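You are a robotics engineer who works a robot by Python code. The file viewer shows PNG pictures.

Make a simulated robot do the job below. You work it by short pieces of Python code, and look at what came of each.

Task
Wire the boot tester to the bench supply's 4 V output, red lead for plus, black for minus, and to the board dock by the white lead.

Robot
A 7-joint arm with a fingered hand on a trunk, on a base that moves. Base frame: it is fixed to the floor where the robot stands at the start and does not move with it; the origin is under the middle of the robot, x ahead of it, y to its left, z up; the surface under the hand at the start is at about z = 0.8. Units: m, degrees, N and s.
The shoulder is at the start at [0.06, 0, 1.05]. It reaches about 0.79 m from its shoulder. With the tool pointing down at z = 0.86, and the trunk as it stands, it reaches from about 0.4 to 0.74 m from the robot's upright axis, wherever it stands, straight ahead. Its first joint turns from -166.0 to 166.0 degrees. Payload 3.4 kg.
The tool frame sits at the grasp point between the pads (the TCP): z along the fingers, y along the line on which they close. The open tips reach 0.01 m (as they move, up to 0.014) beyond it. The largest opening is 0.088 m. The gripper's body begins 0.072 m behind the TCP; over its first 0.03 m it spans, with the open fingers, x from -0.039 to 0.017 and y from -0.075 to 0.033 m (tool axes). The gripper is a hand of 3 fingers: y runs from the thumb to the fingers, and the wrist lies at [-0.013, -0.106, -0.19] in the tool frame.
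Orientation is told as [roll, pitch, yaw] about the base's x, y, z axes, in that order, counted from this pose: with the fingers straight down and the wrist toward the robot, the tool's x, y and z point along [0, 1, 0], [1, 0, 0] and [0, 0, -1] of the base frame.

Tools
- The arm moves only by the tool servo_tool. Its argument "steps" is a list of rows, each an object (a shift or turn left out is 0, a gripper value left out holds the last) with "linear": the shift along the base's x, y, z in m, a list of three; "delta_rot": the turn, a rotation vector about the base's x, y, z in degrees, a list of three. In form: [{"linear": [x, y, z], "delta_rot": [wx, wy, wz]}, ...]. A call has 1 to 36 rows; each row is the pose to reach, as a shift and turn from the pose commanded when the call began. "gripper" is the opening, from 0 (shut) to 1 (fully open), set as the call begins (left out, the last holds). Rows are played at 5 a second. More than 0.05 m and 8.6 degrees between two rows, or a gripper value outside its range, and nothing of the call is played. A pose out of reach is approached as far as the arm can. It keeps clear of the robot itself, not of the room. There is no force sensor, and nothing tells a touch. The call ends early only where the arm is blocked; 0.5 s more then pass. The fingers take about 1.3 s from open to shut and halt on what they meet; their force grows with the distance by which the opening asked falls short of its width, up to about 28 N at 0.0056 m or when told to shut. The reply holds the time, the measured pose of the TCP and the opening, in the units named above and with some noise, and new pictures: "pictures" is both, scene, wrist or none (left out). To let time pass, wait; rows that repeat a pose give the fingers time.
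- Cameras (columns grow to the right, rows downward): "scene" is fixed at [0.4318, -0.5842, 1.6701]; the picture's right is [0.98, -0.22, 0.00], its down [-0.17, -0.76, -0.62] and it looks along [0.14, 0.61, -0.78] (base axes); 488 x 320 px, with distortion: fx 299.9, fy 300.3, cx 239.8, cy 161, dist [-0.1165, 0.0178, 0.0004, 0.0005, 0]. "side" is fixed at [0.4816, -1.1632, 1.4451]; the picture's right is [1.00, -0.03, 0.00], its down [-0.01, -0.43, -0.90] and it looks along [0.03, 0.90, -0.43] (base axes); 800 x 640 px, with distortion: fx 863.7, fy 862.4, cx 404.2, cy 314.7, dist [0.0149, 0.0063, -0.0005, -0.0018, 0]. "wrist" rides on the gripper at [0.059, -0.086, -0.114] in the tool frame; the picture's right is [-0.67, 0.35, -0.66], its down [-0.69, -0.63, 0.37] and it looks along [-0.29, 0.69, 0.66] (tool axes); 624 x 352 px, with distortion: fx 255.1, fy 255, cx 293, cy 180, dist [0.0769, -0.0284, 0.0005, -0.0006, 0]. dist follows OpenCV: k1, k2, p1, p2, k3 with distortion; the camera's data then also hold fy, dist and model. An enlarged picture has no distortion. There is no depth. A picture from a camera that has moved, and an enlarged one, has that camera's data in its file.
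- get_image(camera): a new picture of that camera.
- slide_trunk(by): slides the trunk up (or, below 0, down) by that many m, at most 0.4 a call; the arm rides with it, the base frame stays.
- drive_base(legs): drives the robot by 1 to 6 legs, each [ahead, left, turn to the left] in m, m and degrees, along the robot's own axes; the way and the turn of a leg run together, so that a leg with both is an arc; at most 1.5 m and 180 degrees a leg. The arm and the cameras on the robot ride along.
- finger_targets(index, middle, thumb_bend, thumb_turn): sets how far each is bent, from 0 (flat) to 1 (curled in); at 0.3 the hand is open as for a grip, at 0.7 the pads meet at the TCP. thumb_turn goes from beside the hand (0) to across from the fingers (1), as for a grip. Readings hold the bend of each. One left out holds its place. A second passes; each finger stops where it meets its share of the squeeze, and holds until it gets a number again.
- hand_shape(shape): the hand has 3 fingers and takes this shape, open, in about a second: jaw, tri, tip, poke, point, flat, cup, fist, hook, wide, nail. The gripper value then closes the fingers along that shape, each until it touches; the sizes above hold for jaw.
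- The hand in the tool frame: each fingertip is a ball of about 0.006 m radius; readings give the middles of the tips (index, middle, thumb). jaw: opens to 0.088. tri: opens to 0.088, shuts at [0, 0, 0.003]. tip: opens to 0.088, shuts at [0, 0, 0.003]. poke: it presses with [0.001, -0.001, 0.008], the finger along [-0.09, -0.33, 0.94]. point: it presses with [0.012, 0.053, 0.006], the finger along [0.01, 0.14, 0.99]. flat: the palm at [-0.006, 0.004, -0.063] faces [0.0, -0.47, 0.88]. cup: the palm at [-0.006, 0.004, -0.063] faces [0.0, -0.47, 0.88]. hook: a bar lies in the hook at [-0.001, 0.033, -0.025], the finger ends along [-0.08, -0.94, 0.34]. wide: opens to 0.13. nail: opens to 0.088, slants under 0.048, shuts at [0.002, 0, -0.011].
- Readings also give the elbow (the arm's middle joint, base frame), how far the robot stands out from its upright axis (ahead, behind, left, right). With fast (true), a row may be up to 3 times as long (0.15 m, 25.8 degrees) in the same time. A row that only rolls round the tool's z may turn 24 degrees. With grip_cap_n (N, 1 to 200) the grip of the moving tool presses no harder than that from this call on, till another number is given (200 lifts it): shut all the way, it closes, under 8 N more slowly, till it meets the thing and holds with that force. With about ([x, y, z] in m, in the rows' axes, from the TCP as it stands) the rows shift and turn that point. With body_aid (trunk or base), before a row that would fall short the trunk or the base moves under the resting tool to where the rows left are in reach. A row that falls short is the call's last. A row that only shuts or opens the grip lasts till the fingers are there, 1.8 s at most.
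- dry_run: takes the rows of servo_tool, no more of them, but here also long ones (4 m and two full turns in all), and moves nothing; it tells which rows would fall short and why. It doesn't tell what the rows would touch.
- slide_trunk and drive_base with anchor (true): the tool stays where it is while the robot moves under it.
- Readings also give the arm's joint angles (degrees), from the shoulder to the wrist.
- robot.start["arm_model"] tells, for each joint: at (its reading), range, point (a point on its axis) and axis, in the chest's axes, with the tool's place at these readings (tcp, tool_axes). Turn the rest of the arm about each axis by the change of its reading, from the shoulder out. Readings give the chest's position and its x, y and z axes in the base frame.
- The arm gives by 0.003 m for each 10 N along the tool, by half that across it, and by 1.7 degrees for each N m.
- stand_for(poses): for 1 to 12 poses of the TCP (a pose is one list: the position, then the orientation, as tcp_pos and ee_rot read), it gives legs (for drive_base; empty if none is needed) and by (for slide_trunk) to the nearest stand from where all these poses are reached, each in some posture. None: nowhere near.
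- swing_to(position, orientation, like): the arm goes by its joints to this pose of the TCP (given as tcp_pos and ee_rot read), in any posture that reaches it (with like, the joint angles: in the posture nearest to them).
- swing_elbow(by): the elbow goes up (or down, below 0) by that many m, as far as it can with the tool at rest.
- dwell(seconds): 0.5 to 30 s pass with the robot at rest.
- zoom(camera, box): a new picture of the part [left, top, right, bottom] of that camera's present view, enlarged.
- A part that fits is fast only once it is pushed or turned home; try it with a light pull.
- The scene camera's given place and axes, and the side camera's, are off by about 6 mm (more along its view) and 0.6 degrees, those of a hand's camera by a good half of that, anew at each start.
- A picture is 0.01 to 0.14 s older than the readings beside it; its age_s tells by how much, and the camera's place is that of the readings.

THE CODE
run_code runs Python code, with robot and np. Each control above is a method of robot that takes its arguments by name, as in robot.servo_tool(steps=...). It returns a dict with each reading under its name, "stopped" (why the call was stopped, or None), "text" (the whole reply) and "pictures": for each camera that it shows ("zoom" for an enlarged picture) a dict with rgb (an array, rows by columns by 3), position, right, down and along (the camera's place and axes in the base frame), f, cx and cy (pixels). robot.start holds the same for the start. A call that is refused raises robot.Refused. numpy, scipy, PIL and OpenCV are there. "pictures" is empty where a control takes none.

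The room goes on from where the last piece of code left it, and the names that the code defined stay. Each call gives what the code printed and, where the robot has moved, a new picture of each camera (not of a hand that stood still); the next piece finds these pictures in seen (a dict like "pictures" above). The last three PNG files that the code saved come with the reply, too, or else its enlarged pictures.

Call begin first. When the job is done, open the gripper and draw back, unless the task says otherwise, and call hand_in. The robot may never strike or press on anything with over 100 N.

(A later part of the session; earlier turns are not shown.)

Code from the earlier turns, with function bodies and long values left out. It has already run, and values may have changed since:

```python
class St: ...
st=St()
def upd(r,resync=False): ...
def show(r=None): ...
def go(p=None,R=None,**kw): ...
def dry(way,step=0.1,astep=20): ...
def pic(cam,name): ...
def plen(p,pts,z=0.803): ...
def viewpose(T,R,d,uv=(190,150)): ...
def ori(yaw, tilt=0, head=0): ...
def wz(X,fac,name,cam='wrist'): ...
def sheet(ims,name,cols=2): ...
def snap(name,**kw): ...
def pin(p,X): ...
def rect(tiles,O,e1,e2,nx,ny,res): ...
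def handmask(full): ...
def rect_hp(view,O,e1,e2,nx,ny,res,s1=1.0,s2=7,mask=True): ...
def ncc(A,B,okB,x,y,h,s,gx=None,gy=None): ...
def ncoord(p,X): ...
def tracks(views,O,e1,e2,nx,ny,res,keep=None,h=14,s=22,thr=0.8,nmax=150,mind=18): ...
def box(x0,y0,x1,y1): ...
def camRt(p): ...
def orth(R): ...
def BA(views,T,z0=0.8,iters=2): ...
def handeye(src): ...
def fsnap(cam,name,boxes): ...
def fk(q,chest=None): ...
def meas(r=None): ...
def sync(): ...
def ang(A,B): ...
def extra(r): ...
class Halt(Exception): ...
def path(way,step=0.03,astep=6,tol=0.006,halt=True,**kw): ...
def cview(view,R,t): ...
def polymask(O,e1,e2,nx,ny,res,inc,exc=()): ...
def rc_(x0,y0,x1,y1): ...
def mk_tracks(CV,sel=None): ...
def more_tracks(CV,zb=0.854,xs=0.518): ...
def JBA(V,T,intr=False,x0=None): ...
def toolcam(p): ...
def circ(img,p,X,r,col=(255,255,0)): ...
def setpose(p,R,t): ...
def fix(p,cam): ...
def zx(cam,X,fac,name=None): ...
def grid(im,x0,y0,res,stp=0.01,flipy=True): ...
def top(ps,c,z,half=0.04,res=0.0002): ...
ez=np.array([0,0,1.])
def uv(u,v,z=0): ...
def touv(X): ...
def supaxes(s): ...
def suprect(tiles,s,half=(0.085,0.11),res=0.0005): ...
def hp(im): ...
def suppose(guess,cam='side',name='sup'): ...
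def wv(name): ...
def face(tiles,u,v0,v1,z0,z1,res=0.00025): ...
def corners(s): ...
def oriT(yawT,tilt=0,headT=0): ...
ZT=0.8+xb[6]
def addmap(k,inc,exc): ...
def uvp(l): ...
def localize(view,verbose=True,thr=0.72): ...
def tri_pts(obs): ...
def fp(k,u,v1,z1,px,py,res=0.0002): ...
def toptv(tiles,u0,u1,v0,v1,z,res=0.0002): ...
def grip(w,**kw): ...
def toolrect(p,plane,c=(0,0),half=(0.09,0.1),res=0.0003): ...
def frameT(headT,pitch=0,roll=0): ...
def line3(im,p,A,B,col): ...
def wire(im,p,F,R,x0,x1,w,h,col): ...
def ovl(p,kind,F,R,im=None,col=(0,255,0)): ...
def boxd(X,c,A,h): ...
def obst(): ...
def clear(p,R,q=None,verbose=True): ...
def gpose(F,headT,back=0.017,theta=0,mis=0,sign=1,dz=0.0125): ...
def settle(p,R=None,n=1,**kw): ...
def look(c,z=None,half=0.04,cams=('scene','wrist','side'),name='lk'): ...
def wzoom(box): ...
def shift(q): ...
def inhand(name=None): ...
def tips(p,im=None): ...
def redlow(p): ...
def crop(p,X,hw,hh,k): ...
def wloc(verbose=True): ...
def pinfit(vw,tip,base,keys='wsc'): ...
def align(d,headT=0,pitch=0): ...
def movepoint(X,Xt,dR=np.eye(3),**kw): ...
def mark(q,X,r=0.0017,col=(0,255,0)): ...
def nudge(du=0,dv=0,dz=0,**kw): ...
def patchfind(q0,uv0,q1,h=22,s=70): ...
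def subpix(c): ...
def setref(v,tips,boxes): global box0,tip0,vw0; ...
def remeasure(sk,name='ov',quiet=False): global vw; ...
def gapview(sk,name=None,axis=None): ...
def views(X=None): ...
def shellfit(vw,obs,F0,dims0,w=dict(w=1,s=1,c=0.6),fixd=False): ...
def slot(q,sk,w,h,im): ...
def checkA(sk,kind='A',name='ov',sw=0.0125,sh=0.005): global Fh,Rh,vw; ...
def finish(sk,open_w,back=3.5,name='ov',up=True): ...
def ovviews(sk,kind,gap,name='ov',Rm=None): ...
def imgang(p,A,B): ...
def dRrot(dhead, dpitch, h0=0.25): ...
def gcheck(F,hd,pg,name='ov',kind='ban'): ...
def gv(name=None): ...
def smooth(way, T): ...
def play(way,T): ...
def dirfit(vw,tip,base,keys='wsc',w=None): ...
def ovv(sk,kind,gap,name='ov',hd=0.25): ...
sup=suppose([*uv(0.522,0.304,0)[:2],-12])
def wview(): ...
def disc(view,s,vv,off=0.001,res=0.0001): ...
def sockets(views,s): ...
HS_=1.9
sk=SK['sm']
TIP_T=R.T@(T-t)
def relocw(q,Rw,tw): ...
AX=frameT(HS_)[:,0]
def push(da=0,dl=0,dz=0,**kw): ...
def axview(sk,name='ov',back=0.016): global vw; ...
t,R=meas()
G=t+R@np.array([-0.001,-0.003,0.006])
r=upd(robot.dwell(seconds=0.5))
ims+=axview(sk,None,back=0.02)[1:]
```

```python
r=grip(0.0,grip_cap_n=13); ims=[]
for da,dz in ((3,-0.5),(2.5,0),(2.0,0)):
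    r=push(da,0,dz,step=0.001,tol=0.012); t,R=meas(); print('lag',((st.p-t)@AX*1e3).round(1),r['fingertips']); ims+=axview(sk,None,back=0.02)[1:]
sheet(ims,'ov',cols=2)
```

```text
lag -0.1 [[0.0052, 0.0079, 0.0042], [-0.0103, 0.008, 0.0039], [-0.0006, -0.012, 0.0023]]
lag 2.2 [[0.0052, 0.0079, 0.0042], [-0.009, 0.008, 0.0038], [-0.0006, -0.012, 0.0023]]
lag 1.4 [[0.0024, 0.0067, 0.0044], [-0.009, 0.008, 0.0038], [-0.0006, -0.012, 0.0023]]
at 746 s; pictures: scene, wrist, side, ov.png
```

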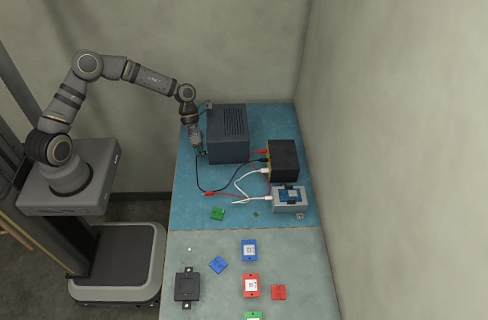

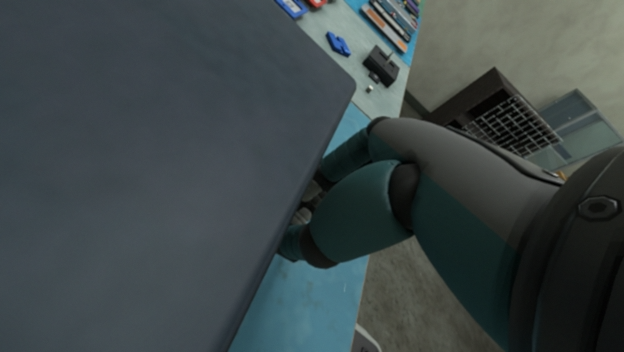

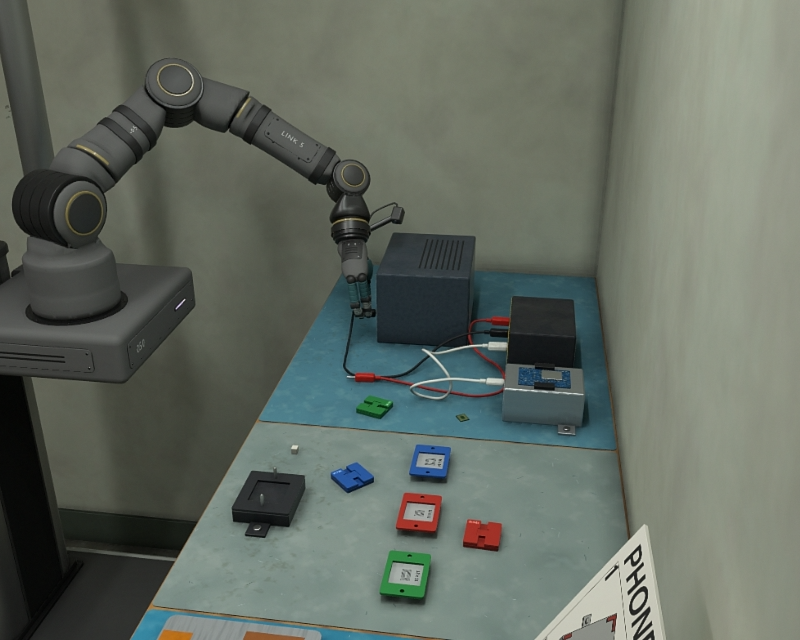

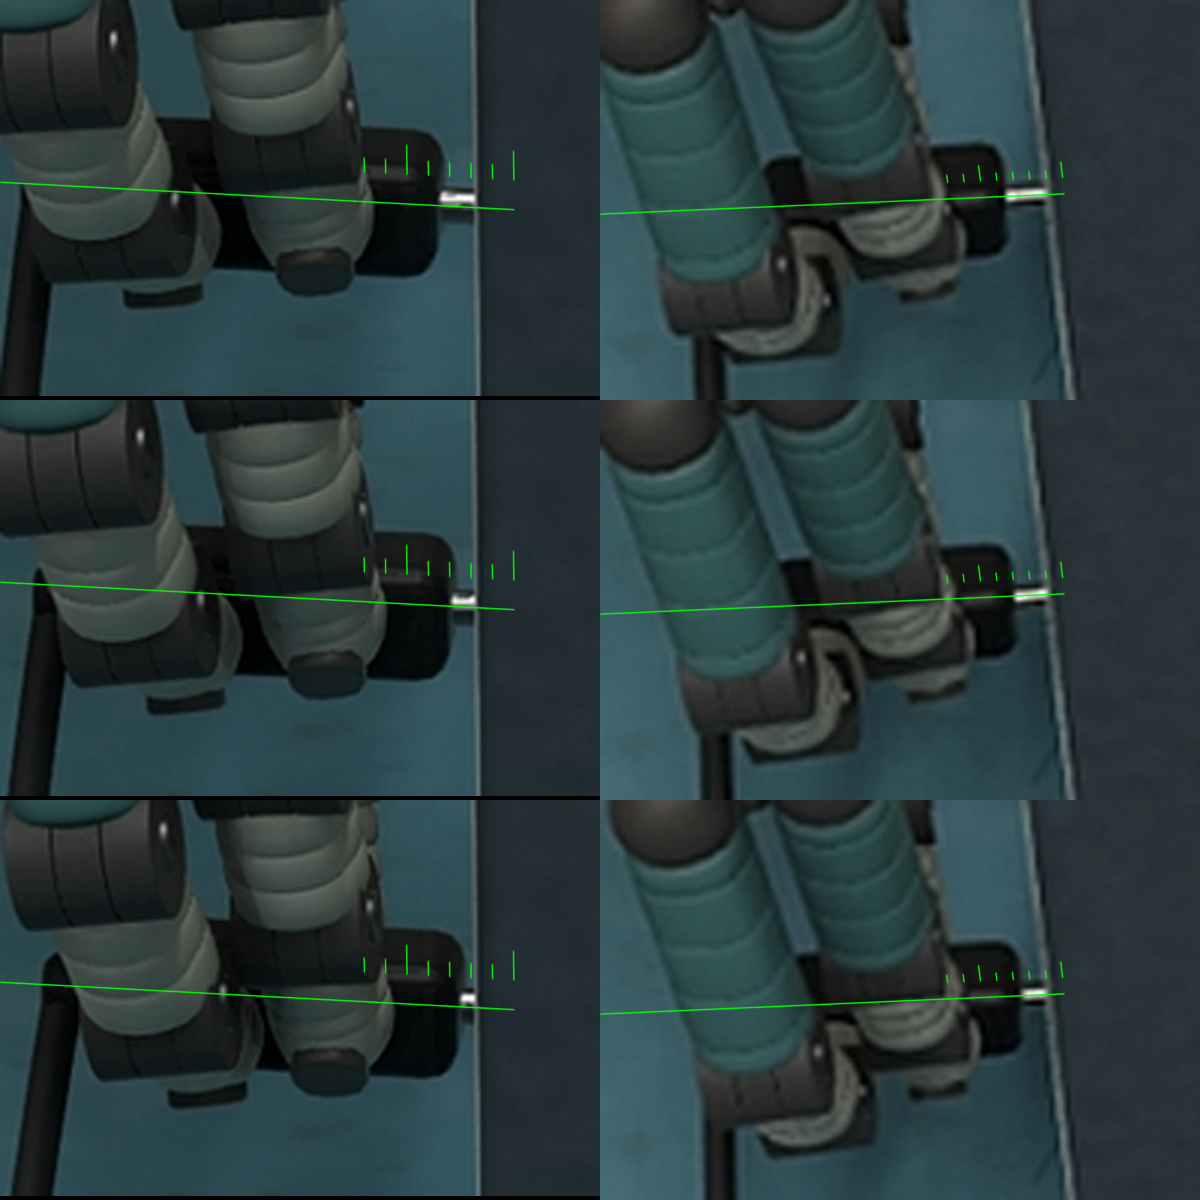

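```python
r=grip(0.0,grip_cap_n=18); ims=[]
for da,dz in ((2,-0.2),(2,0),(1.5,0)):
    r=push(da,0,dz,step=0.001,tol=0.012); t,R=meas(); print('lag',((st.p-t)@AX*1e3).round(1),r['fingertips']); ims+=axview(sk,None,back=0.02)[1:]
sheet(ims,'ov',cols=2)
```

```text
lag 2.4 [[0.0064, 0.006, 0.0039], [-0.0096, 0.0083, 0.0037], [-0.0005, -0.0117, 0.0021]]
lag 0.9 [[0.0042, 0.007, 0.0042], [-0.0084, 0.0065, 0.0039], [-0.0005, -0.0117, 0.0021]]
lag 0.4 [[0.0039, 0.007, 0.0043], [-0.0103, 0.0069, 0.0043], [-0.0005, -0.0117, 0.0021]]
at 750 s; pictures: scene, wrist, side, ov.png
```

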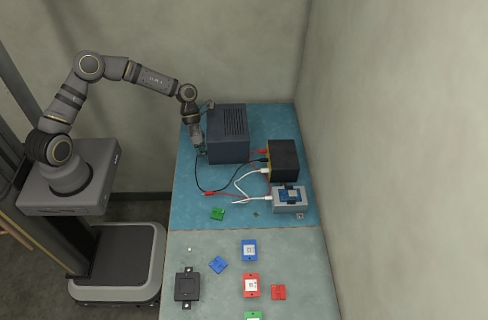

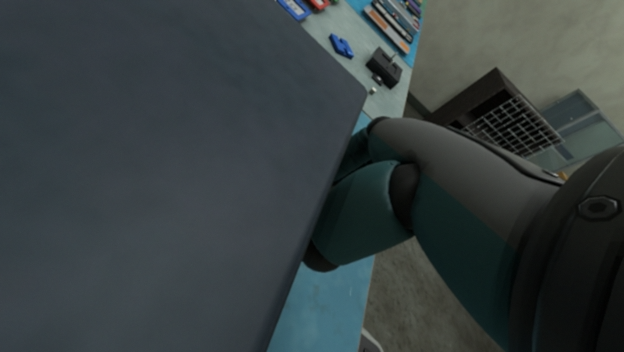

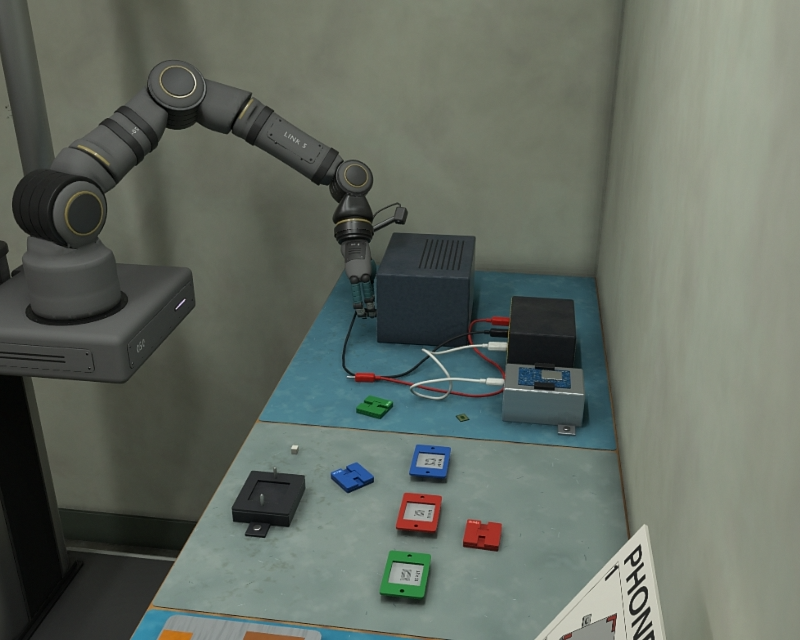

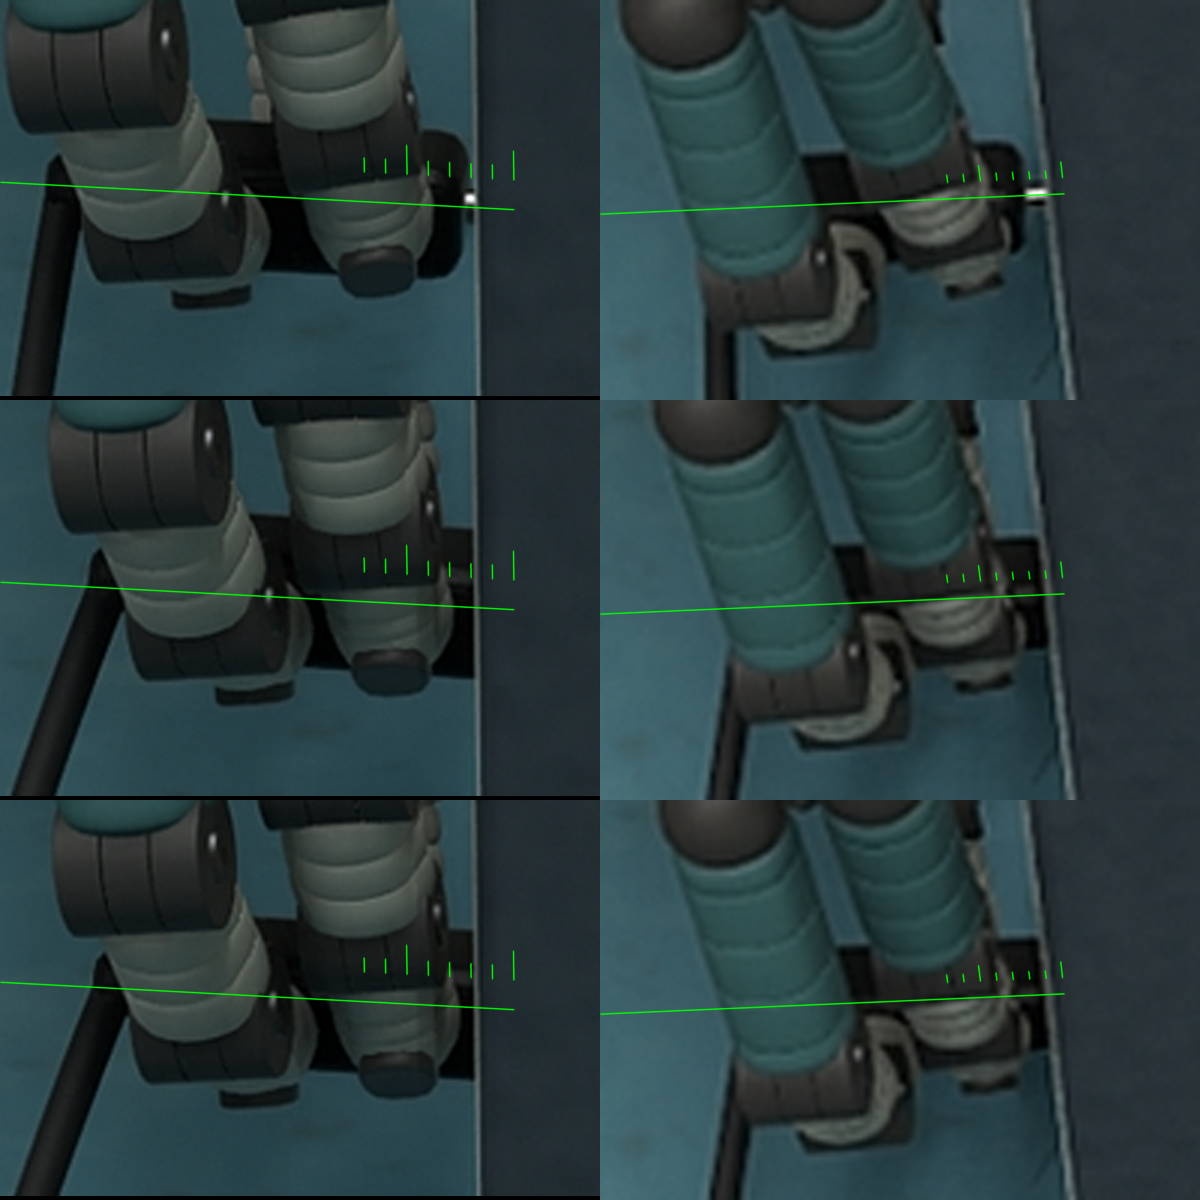

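```python
ims=[]
r=push(1.5,0,0,step=0.001,tol=0.012); t,R=meas(); print('lag',((st.p-t)@AX*1e3).round(1)); ims+=axview(sk,None,back=0.02)[1:]
r=push(-3.2,0,0,step=0.002,tol=0.012); r=grip(0.0,grip_cap_n=2); r=upd(robot.dwell(seconds=0.5))
r=push(-3,0,0,step=0.001,tol=0.012); ims+=axview(sk,None,back=0.02)[1:]
r=grip(0.028,grip_cap_n=10); r=upd(robot.dwell(seconds=0.5)); print(r['fingertips'])
go(st.p+uv(-0.005,0,0.028),step=0.007); go(st.p+uv(-0.045,0,0.02),step=0.015); r=upd(robot.dwell(seconds=0.5))
ims+=axview(sk,None,back=0.02)[1:]; sheet(ims,'ov',cols=2)
vw=ovv(sk,'ban',0.0,name='a',hd=HS_)
sup=suppose(sup,name=None); print(touv([*sup[:2],0]))
```

```text
lag 3.3
[[0.0045, 0.0202, 0.0034], [-0.01, 0.0204, 0.0035], [-0.0005, -0.02, 0.0026]]
supply [ 0.5744  0.1986 -9.2   ] score 0.98 moved 0.1002 turned -11.2
[0.526  0.3046 0.    ]
at 761 s; pictures: scene, wrist, side, ov.png, a.png
```

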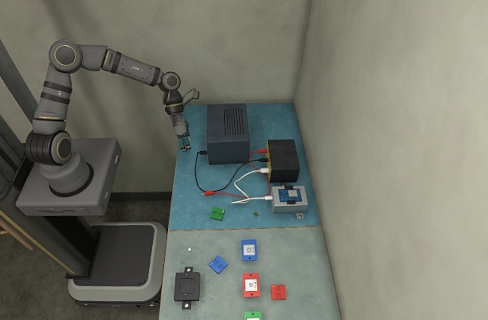

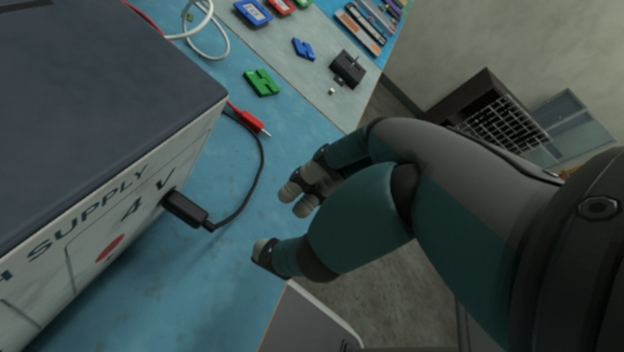

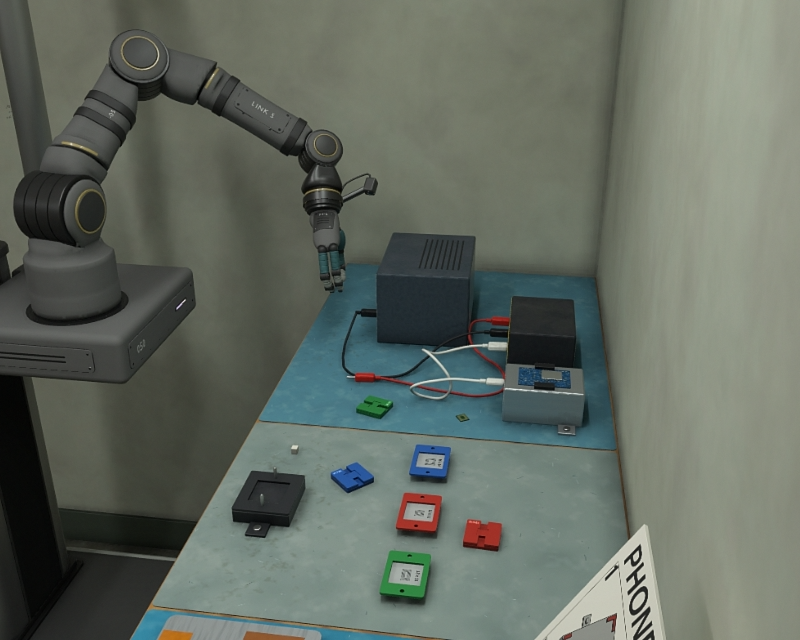

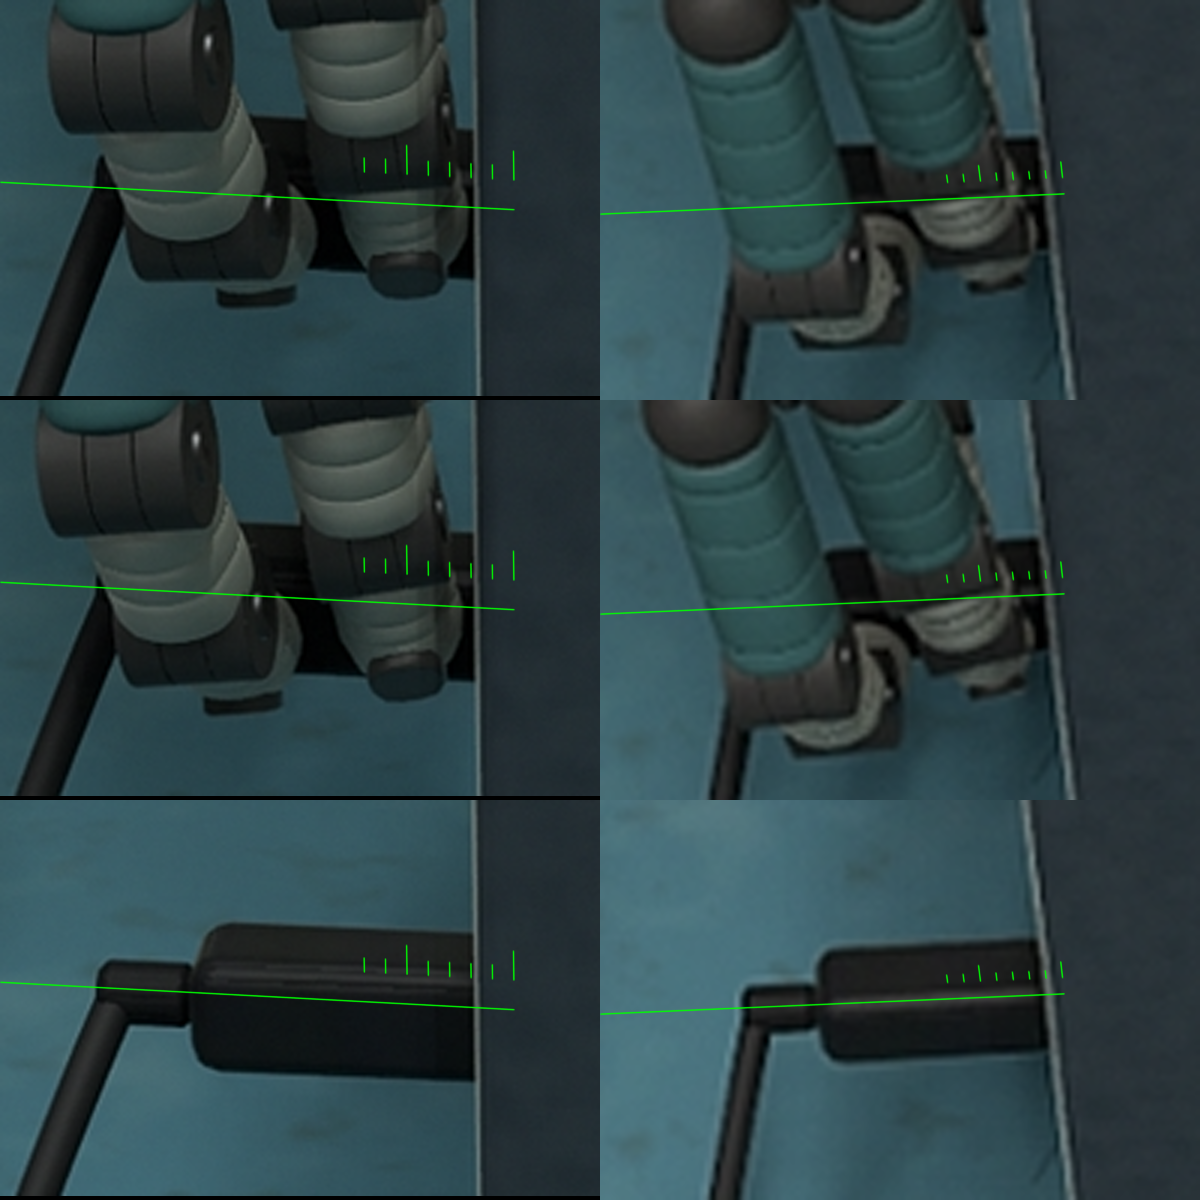

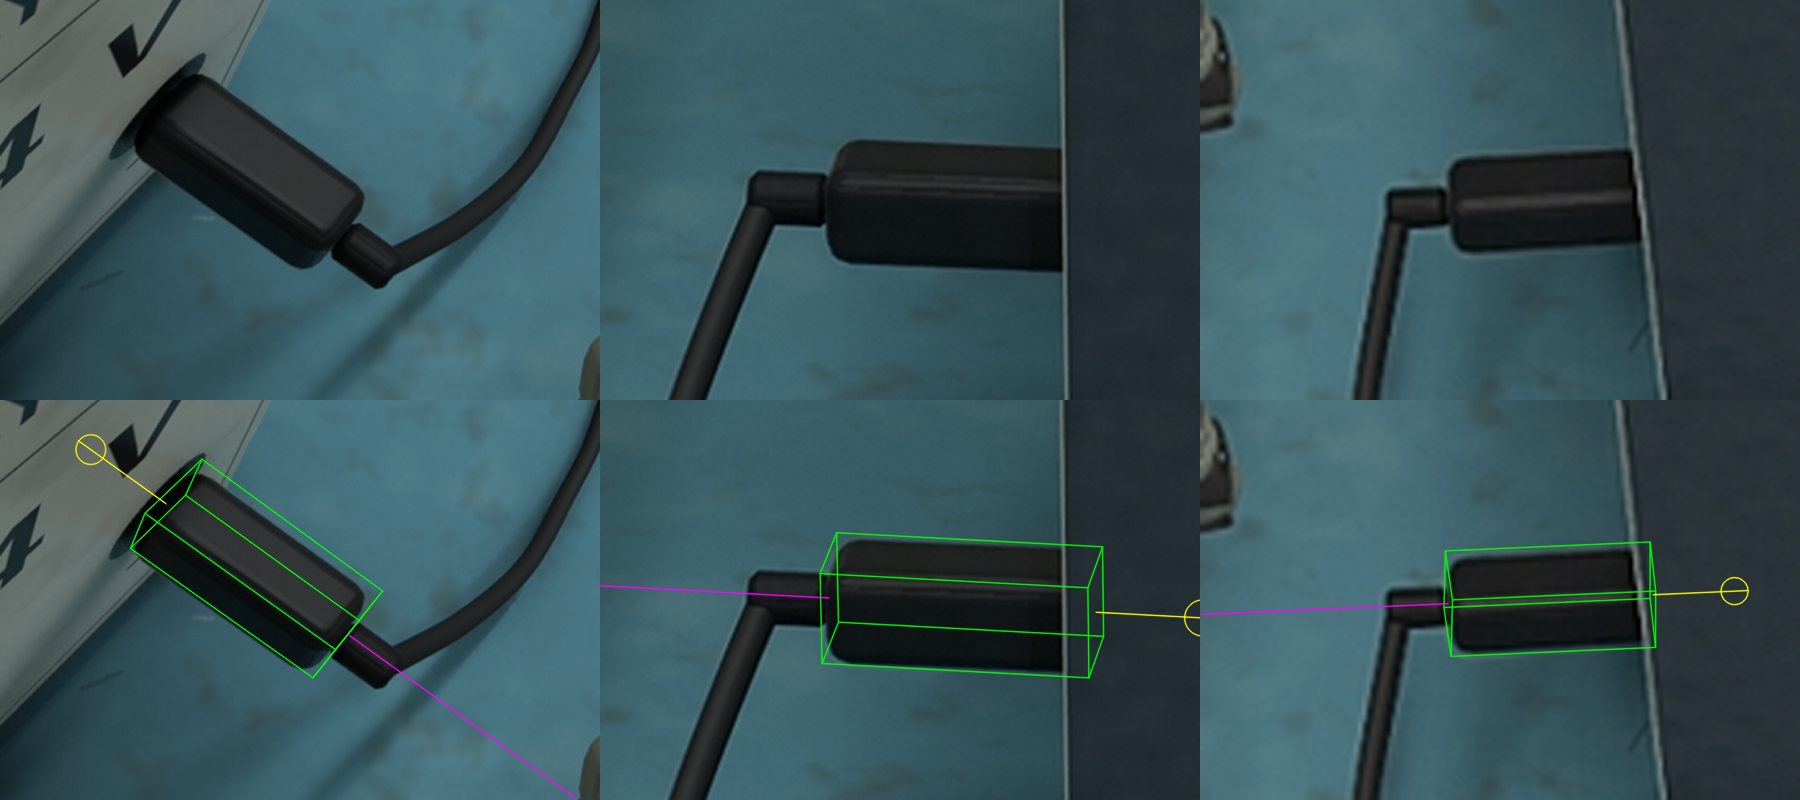

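```python
go(uv(0.39,0.20,1.0),oriT(-70,0,0))
ps=look((0.47,0.09),half=0.07,cams=('scene','side','wrist'),name='lk0')
a=zx('scene',uv(0.53,0.14,ZT),3,'ovw'); b=zx('side',uv(0.54,0.14,ZT+0.02),3,'ovs')
```

```text
at 762 s; pictures: scene, wrist, side, lk0.png, ovw.png, ovs.png
```

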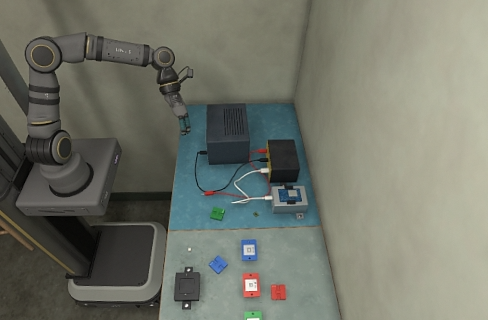

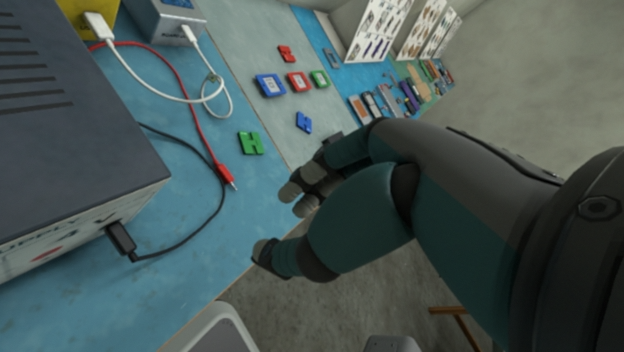

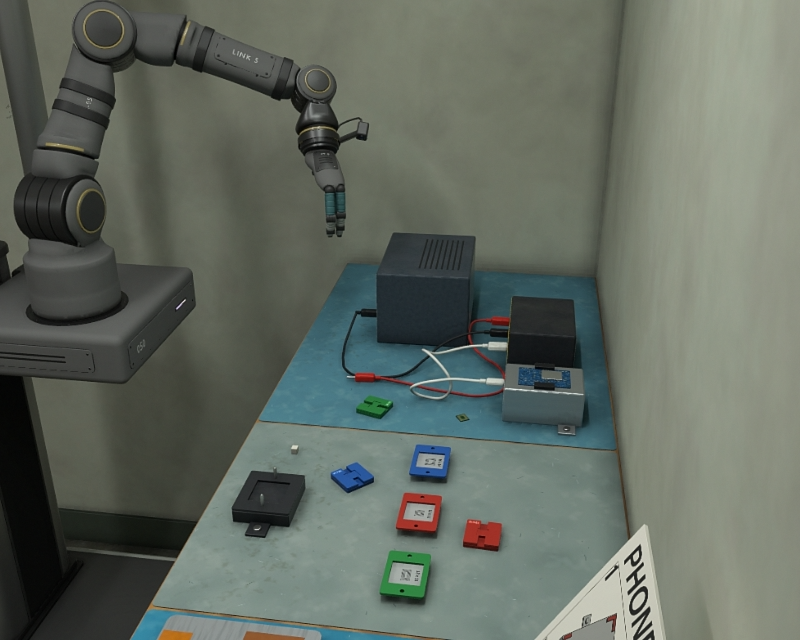

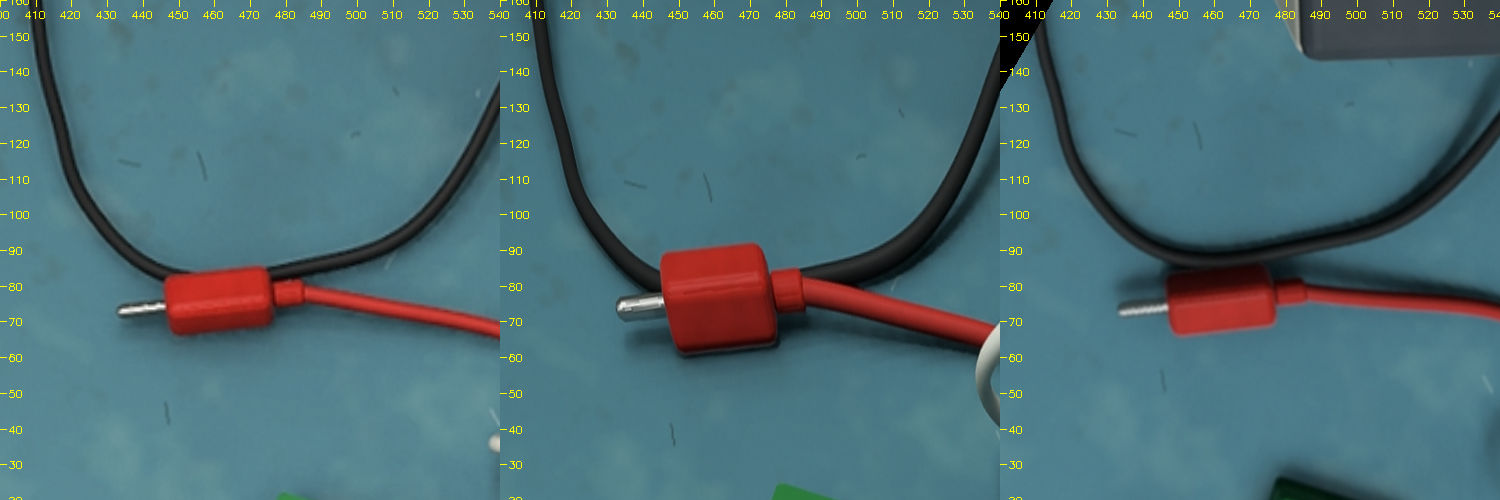

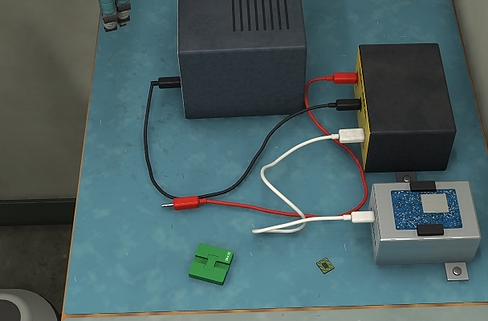

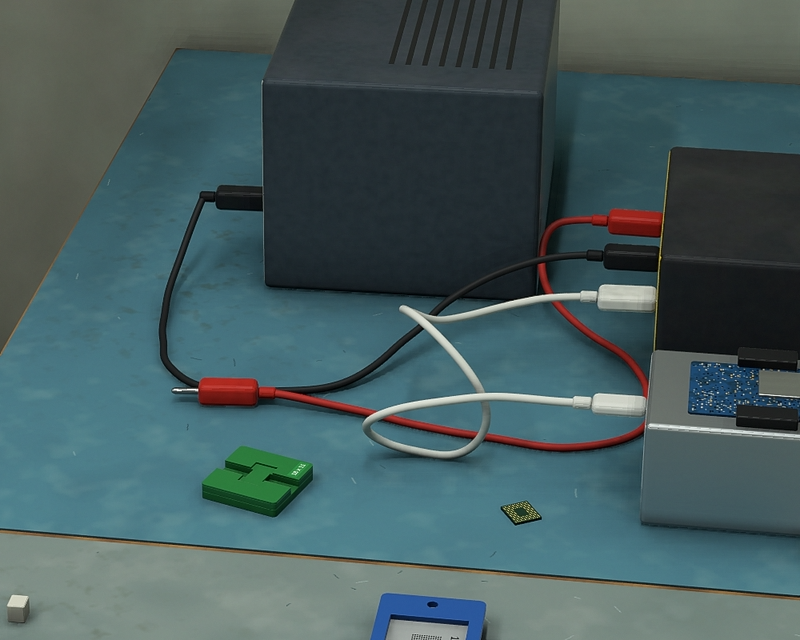

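```python
hR=186.0; FR=uv(0.4469,0.0745,ZT+0.0055)
pg,Rg=gpose(FR,hR,0.0135,0,dz=0.0135); clear(pg,Rg)
wa=[(uv(0.40,0.16,1.0),oriT(-40,-8,0)),(uv(0.42,0.12,1.0),oriT(15,-8,0))]
wb=[(uv(0.45,0.09,1.0),oriT(70)),(pg+[0,0,0.14],Rg),(pg+[0,0,0.04],Rg)]
d_=dry(wa+wb+[(pg,Rg)],astep=15)
if 'every row is in reach' in d_['text']:
    r=grip(0.026,grip_cap_n=10)
    path(wa,step=0.02); path(wb,step=0.02); print(settle(pg+[0,0,0.02],Rg,step=0.008)); r=upd(robot.dwell(seconds=0.5))
    gcheck(FR,hR,pg); show()
```

```text
clear {}
every row is in reach
fingertips at the last pose, as now bent (base frame): [[0.465, 0.006, 0.81], [0.48, 0.005, 0.81], [0.467, -0.035, 0.81]]
[0.0002 0.     0.0005]
tcp-goal [ 0.1  0.  20.5]
t 773.8 tcp [0.4665, -0.0133, 0.8326] rot [0.2, 0.2, 85.4] w 0.0265 stopped None 
  q [-6.0, 55.8, -31.1, 75.6, 59.6, 82.3, -137.3] elbow [0.25, 0.0468, 1.1695] trunk [-0.519, 0.071] base [-0.0345, 0.095, -10.7]
at 774 s; pictures: scene, wrist, side, ov.png
```

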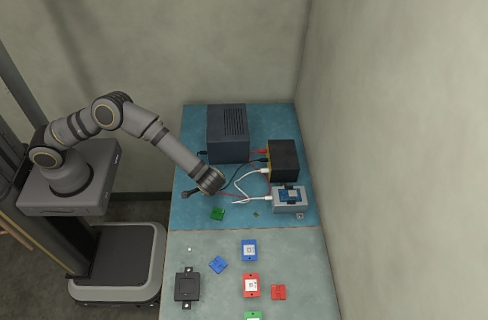

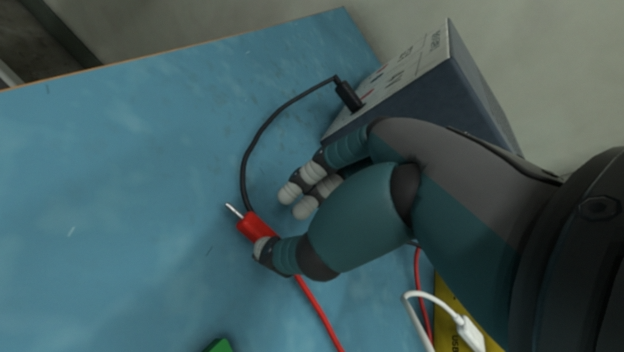

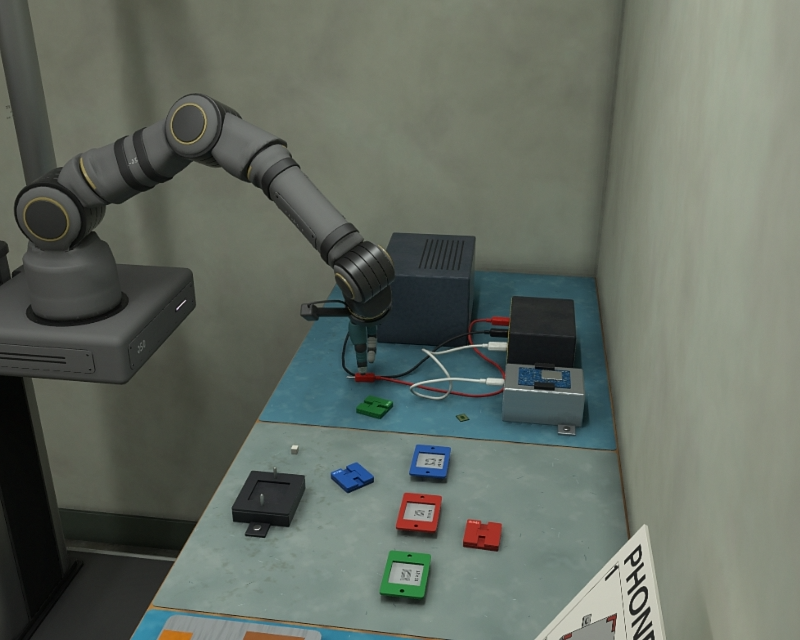

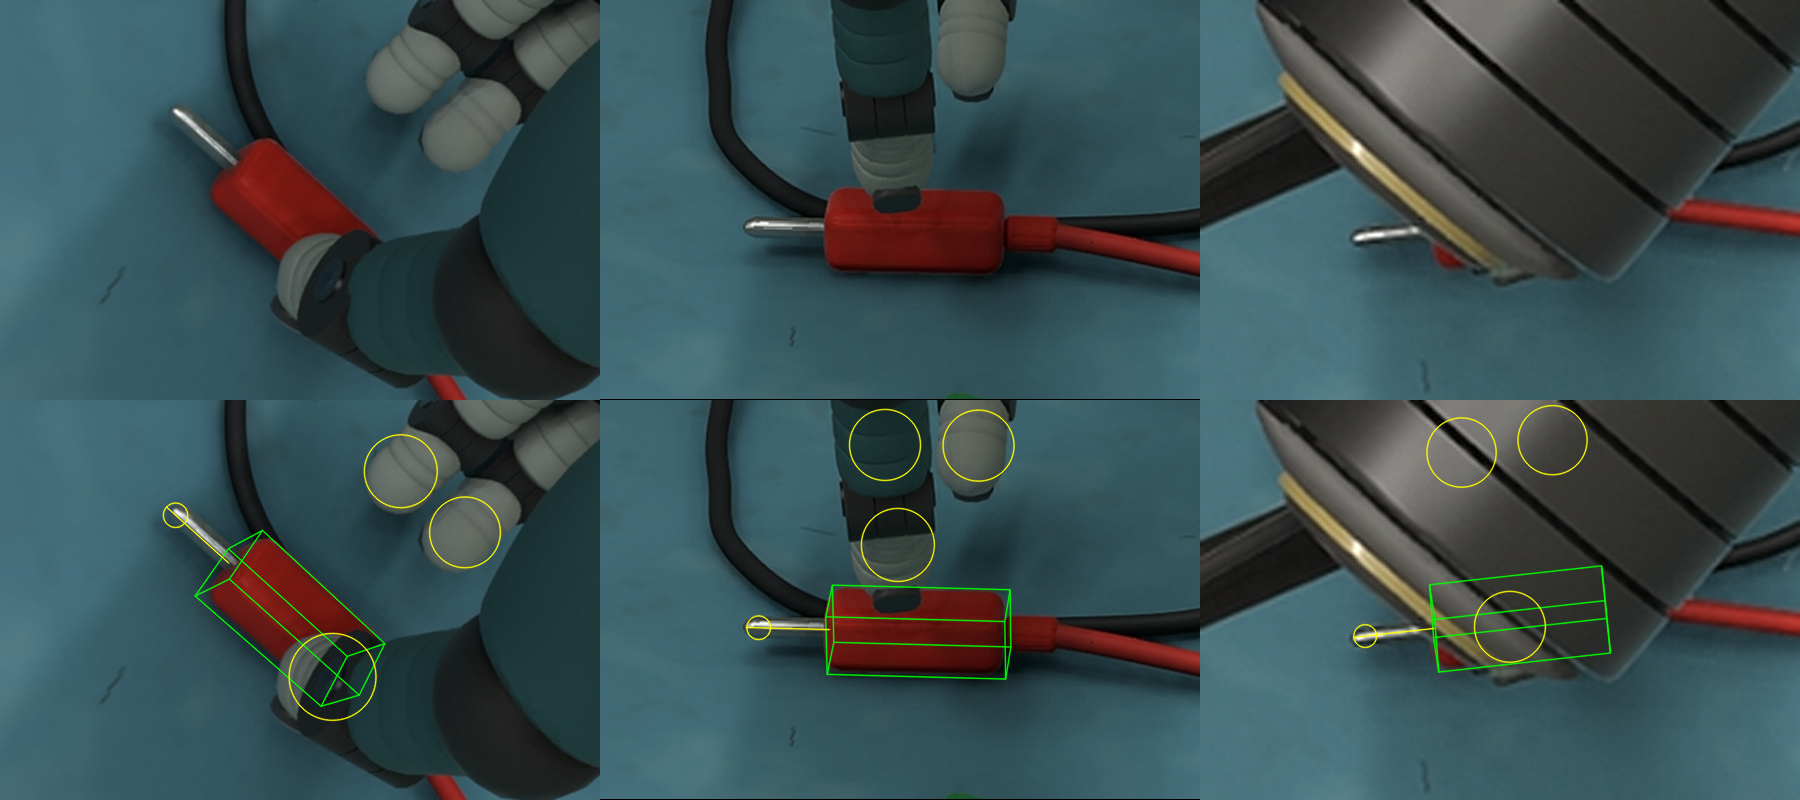

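```python
go(pg+[0,0,0.007],Rg,step=0.006); go(pg+[0,0,0.0002],Rg,step=0.003); r=upd(robot.dwell(seconds=0.5)); print(touv(r['tcp_pos']),touv(pg),r['fingertips'])
r=grip(0.0,grip_cap_n=3); r=upd(robot.dwell(seconds=0.8)); print(r['gripper_width'],r['fingertips'])
g=gv()
go(st.p+uv(-0.012,-0.015,0.001),step=0.003); r=upd(robot.dwell(seconds=0.5)); print(r['gripper_width'],r['fingertips'])
g+=gv(); sheet(g,'ov',cols=2)
```

```text
[0.463  0.0754 0.8127] [0.4603 0.0759 0.8121] [[0.0055, 0.0187, 0.003], [-0.0103, 0.0191, 0.0029], [0.0, -0.0192, 0.0016]]
0.005 [[0.0045, 0.0097, 0.004], [-0.0098, 0.0071, 0.0038], [0.0007, -0.0122, 0.0031]]
0.0051 [[0.0045, 0.0097, 0.004], [-0.0098, 0.0071, 0.0038], [0.0007, -0.0122, 0.0031]]
at 781 s; pictures: scene, wrist, side, ov.png
```

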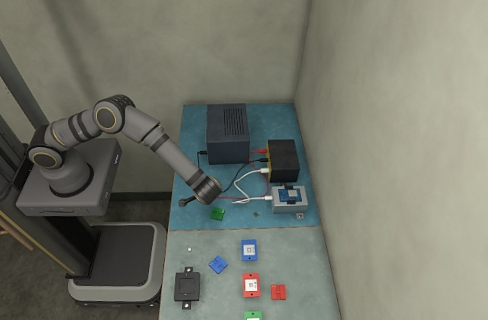

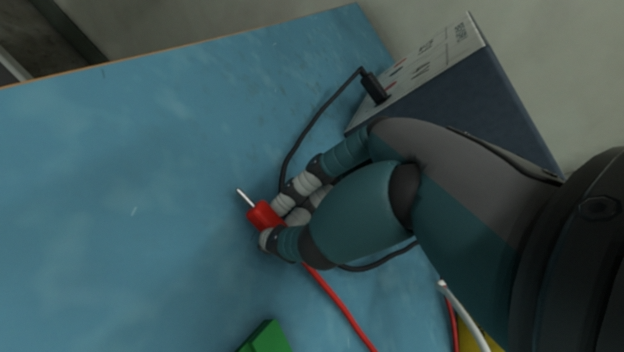

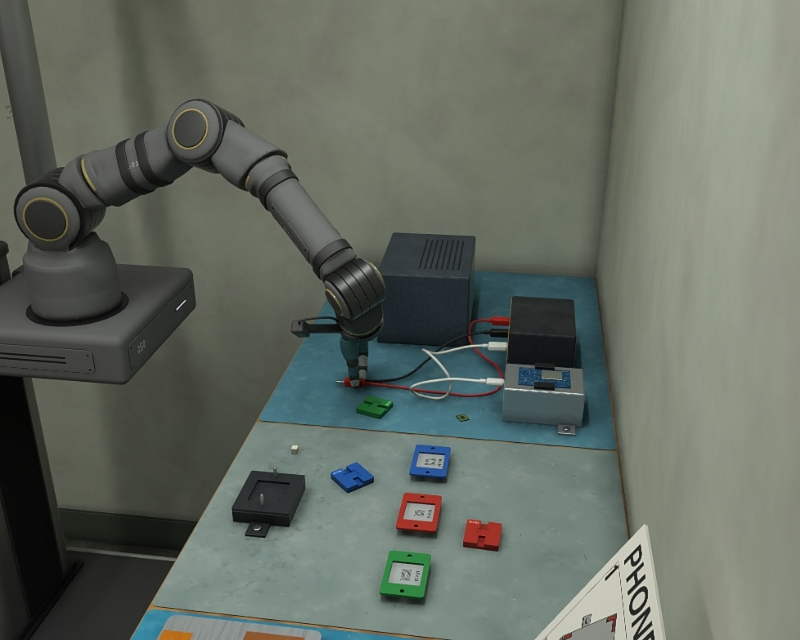

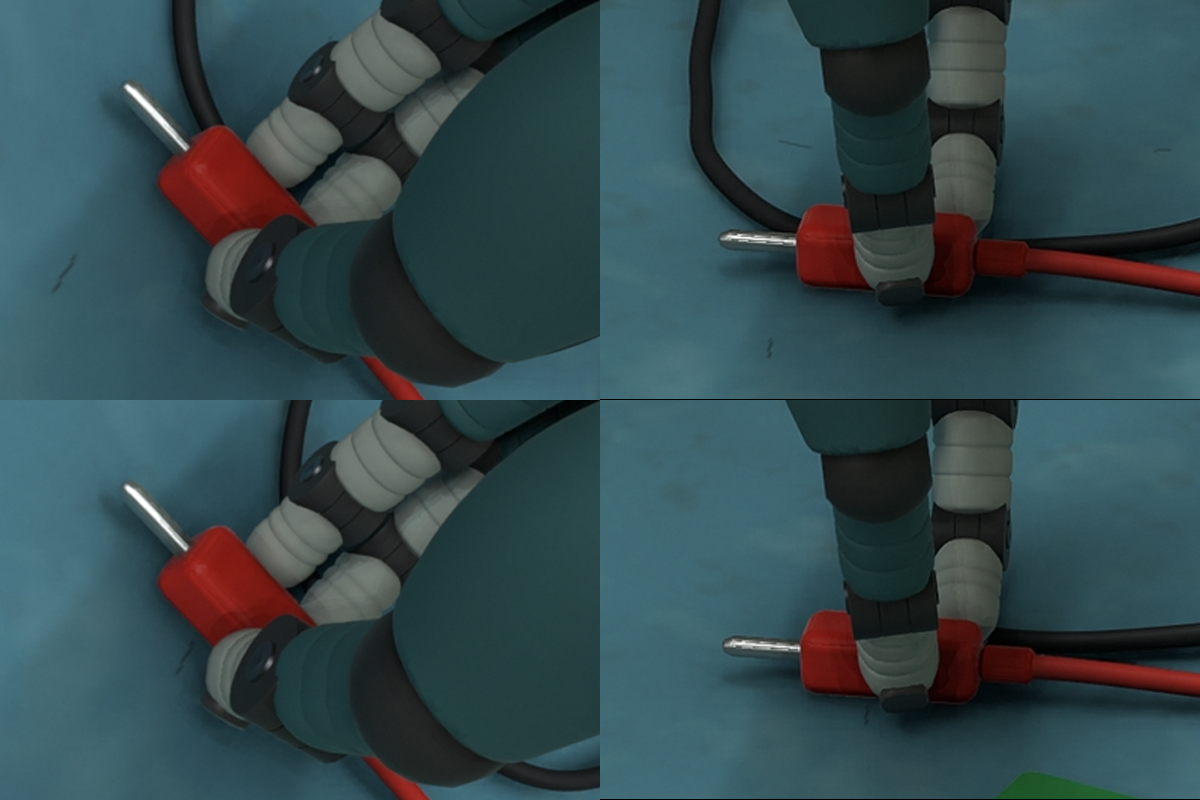

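```python
r=grip(0.0,grip_cap_n=5); go(st.p+uv(0,0.003,0.012),step=0.003); r=upd(robot.dwell(seconds=0.7)); print(r['gripper_width'],r['fingertips'])
g=gv()
go(st.p+uv(-0.02,-0.005,0.0),step=0.004); r=upd(robot.dwell(seconds=0.7)); print(r['gripper_width'],r['fingertips'])
g+=gv(); sheet(g,'ov',cols=2); b=zx('side',uv(0.52,0.12,ZT+0.02),3,'ovs')
```

```text
0.0041 [[0.0052, 0.0091, 0.0027], [-0.0091, 0.0075, 0.0038], [0.0, -0.0121, 0.0032]]
0.0042 [[0.0052, 0.0091, 0.0027], [-0.0091, 0.0075, 0.0038], [0.0, -0.0121, 0.0032]]
at 786 s; pictures: scene, wrist, side, ov.png, ovs.png
```

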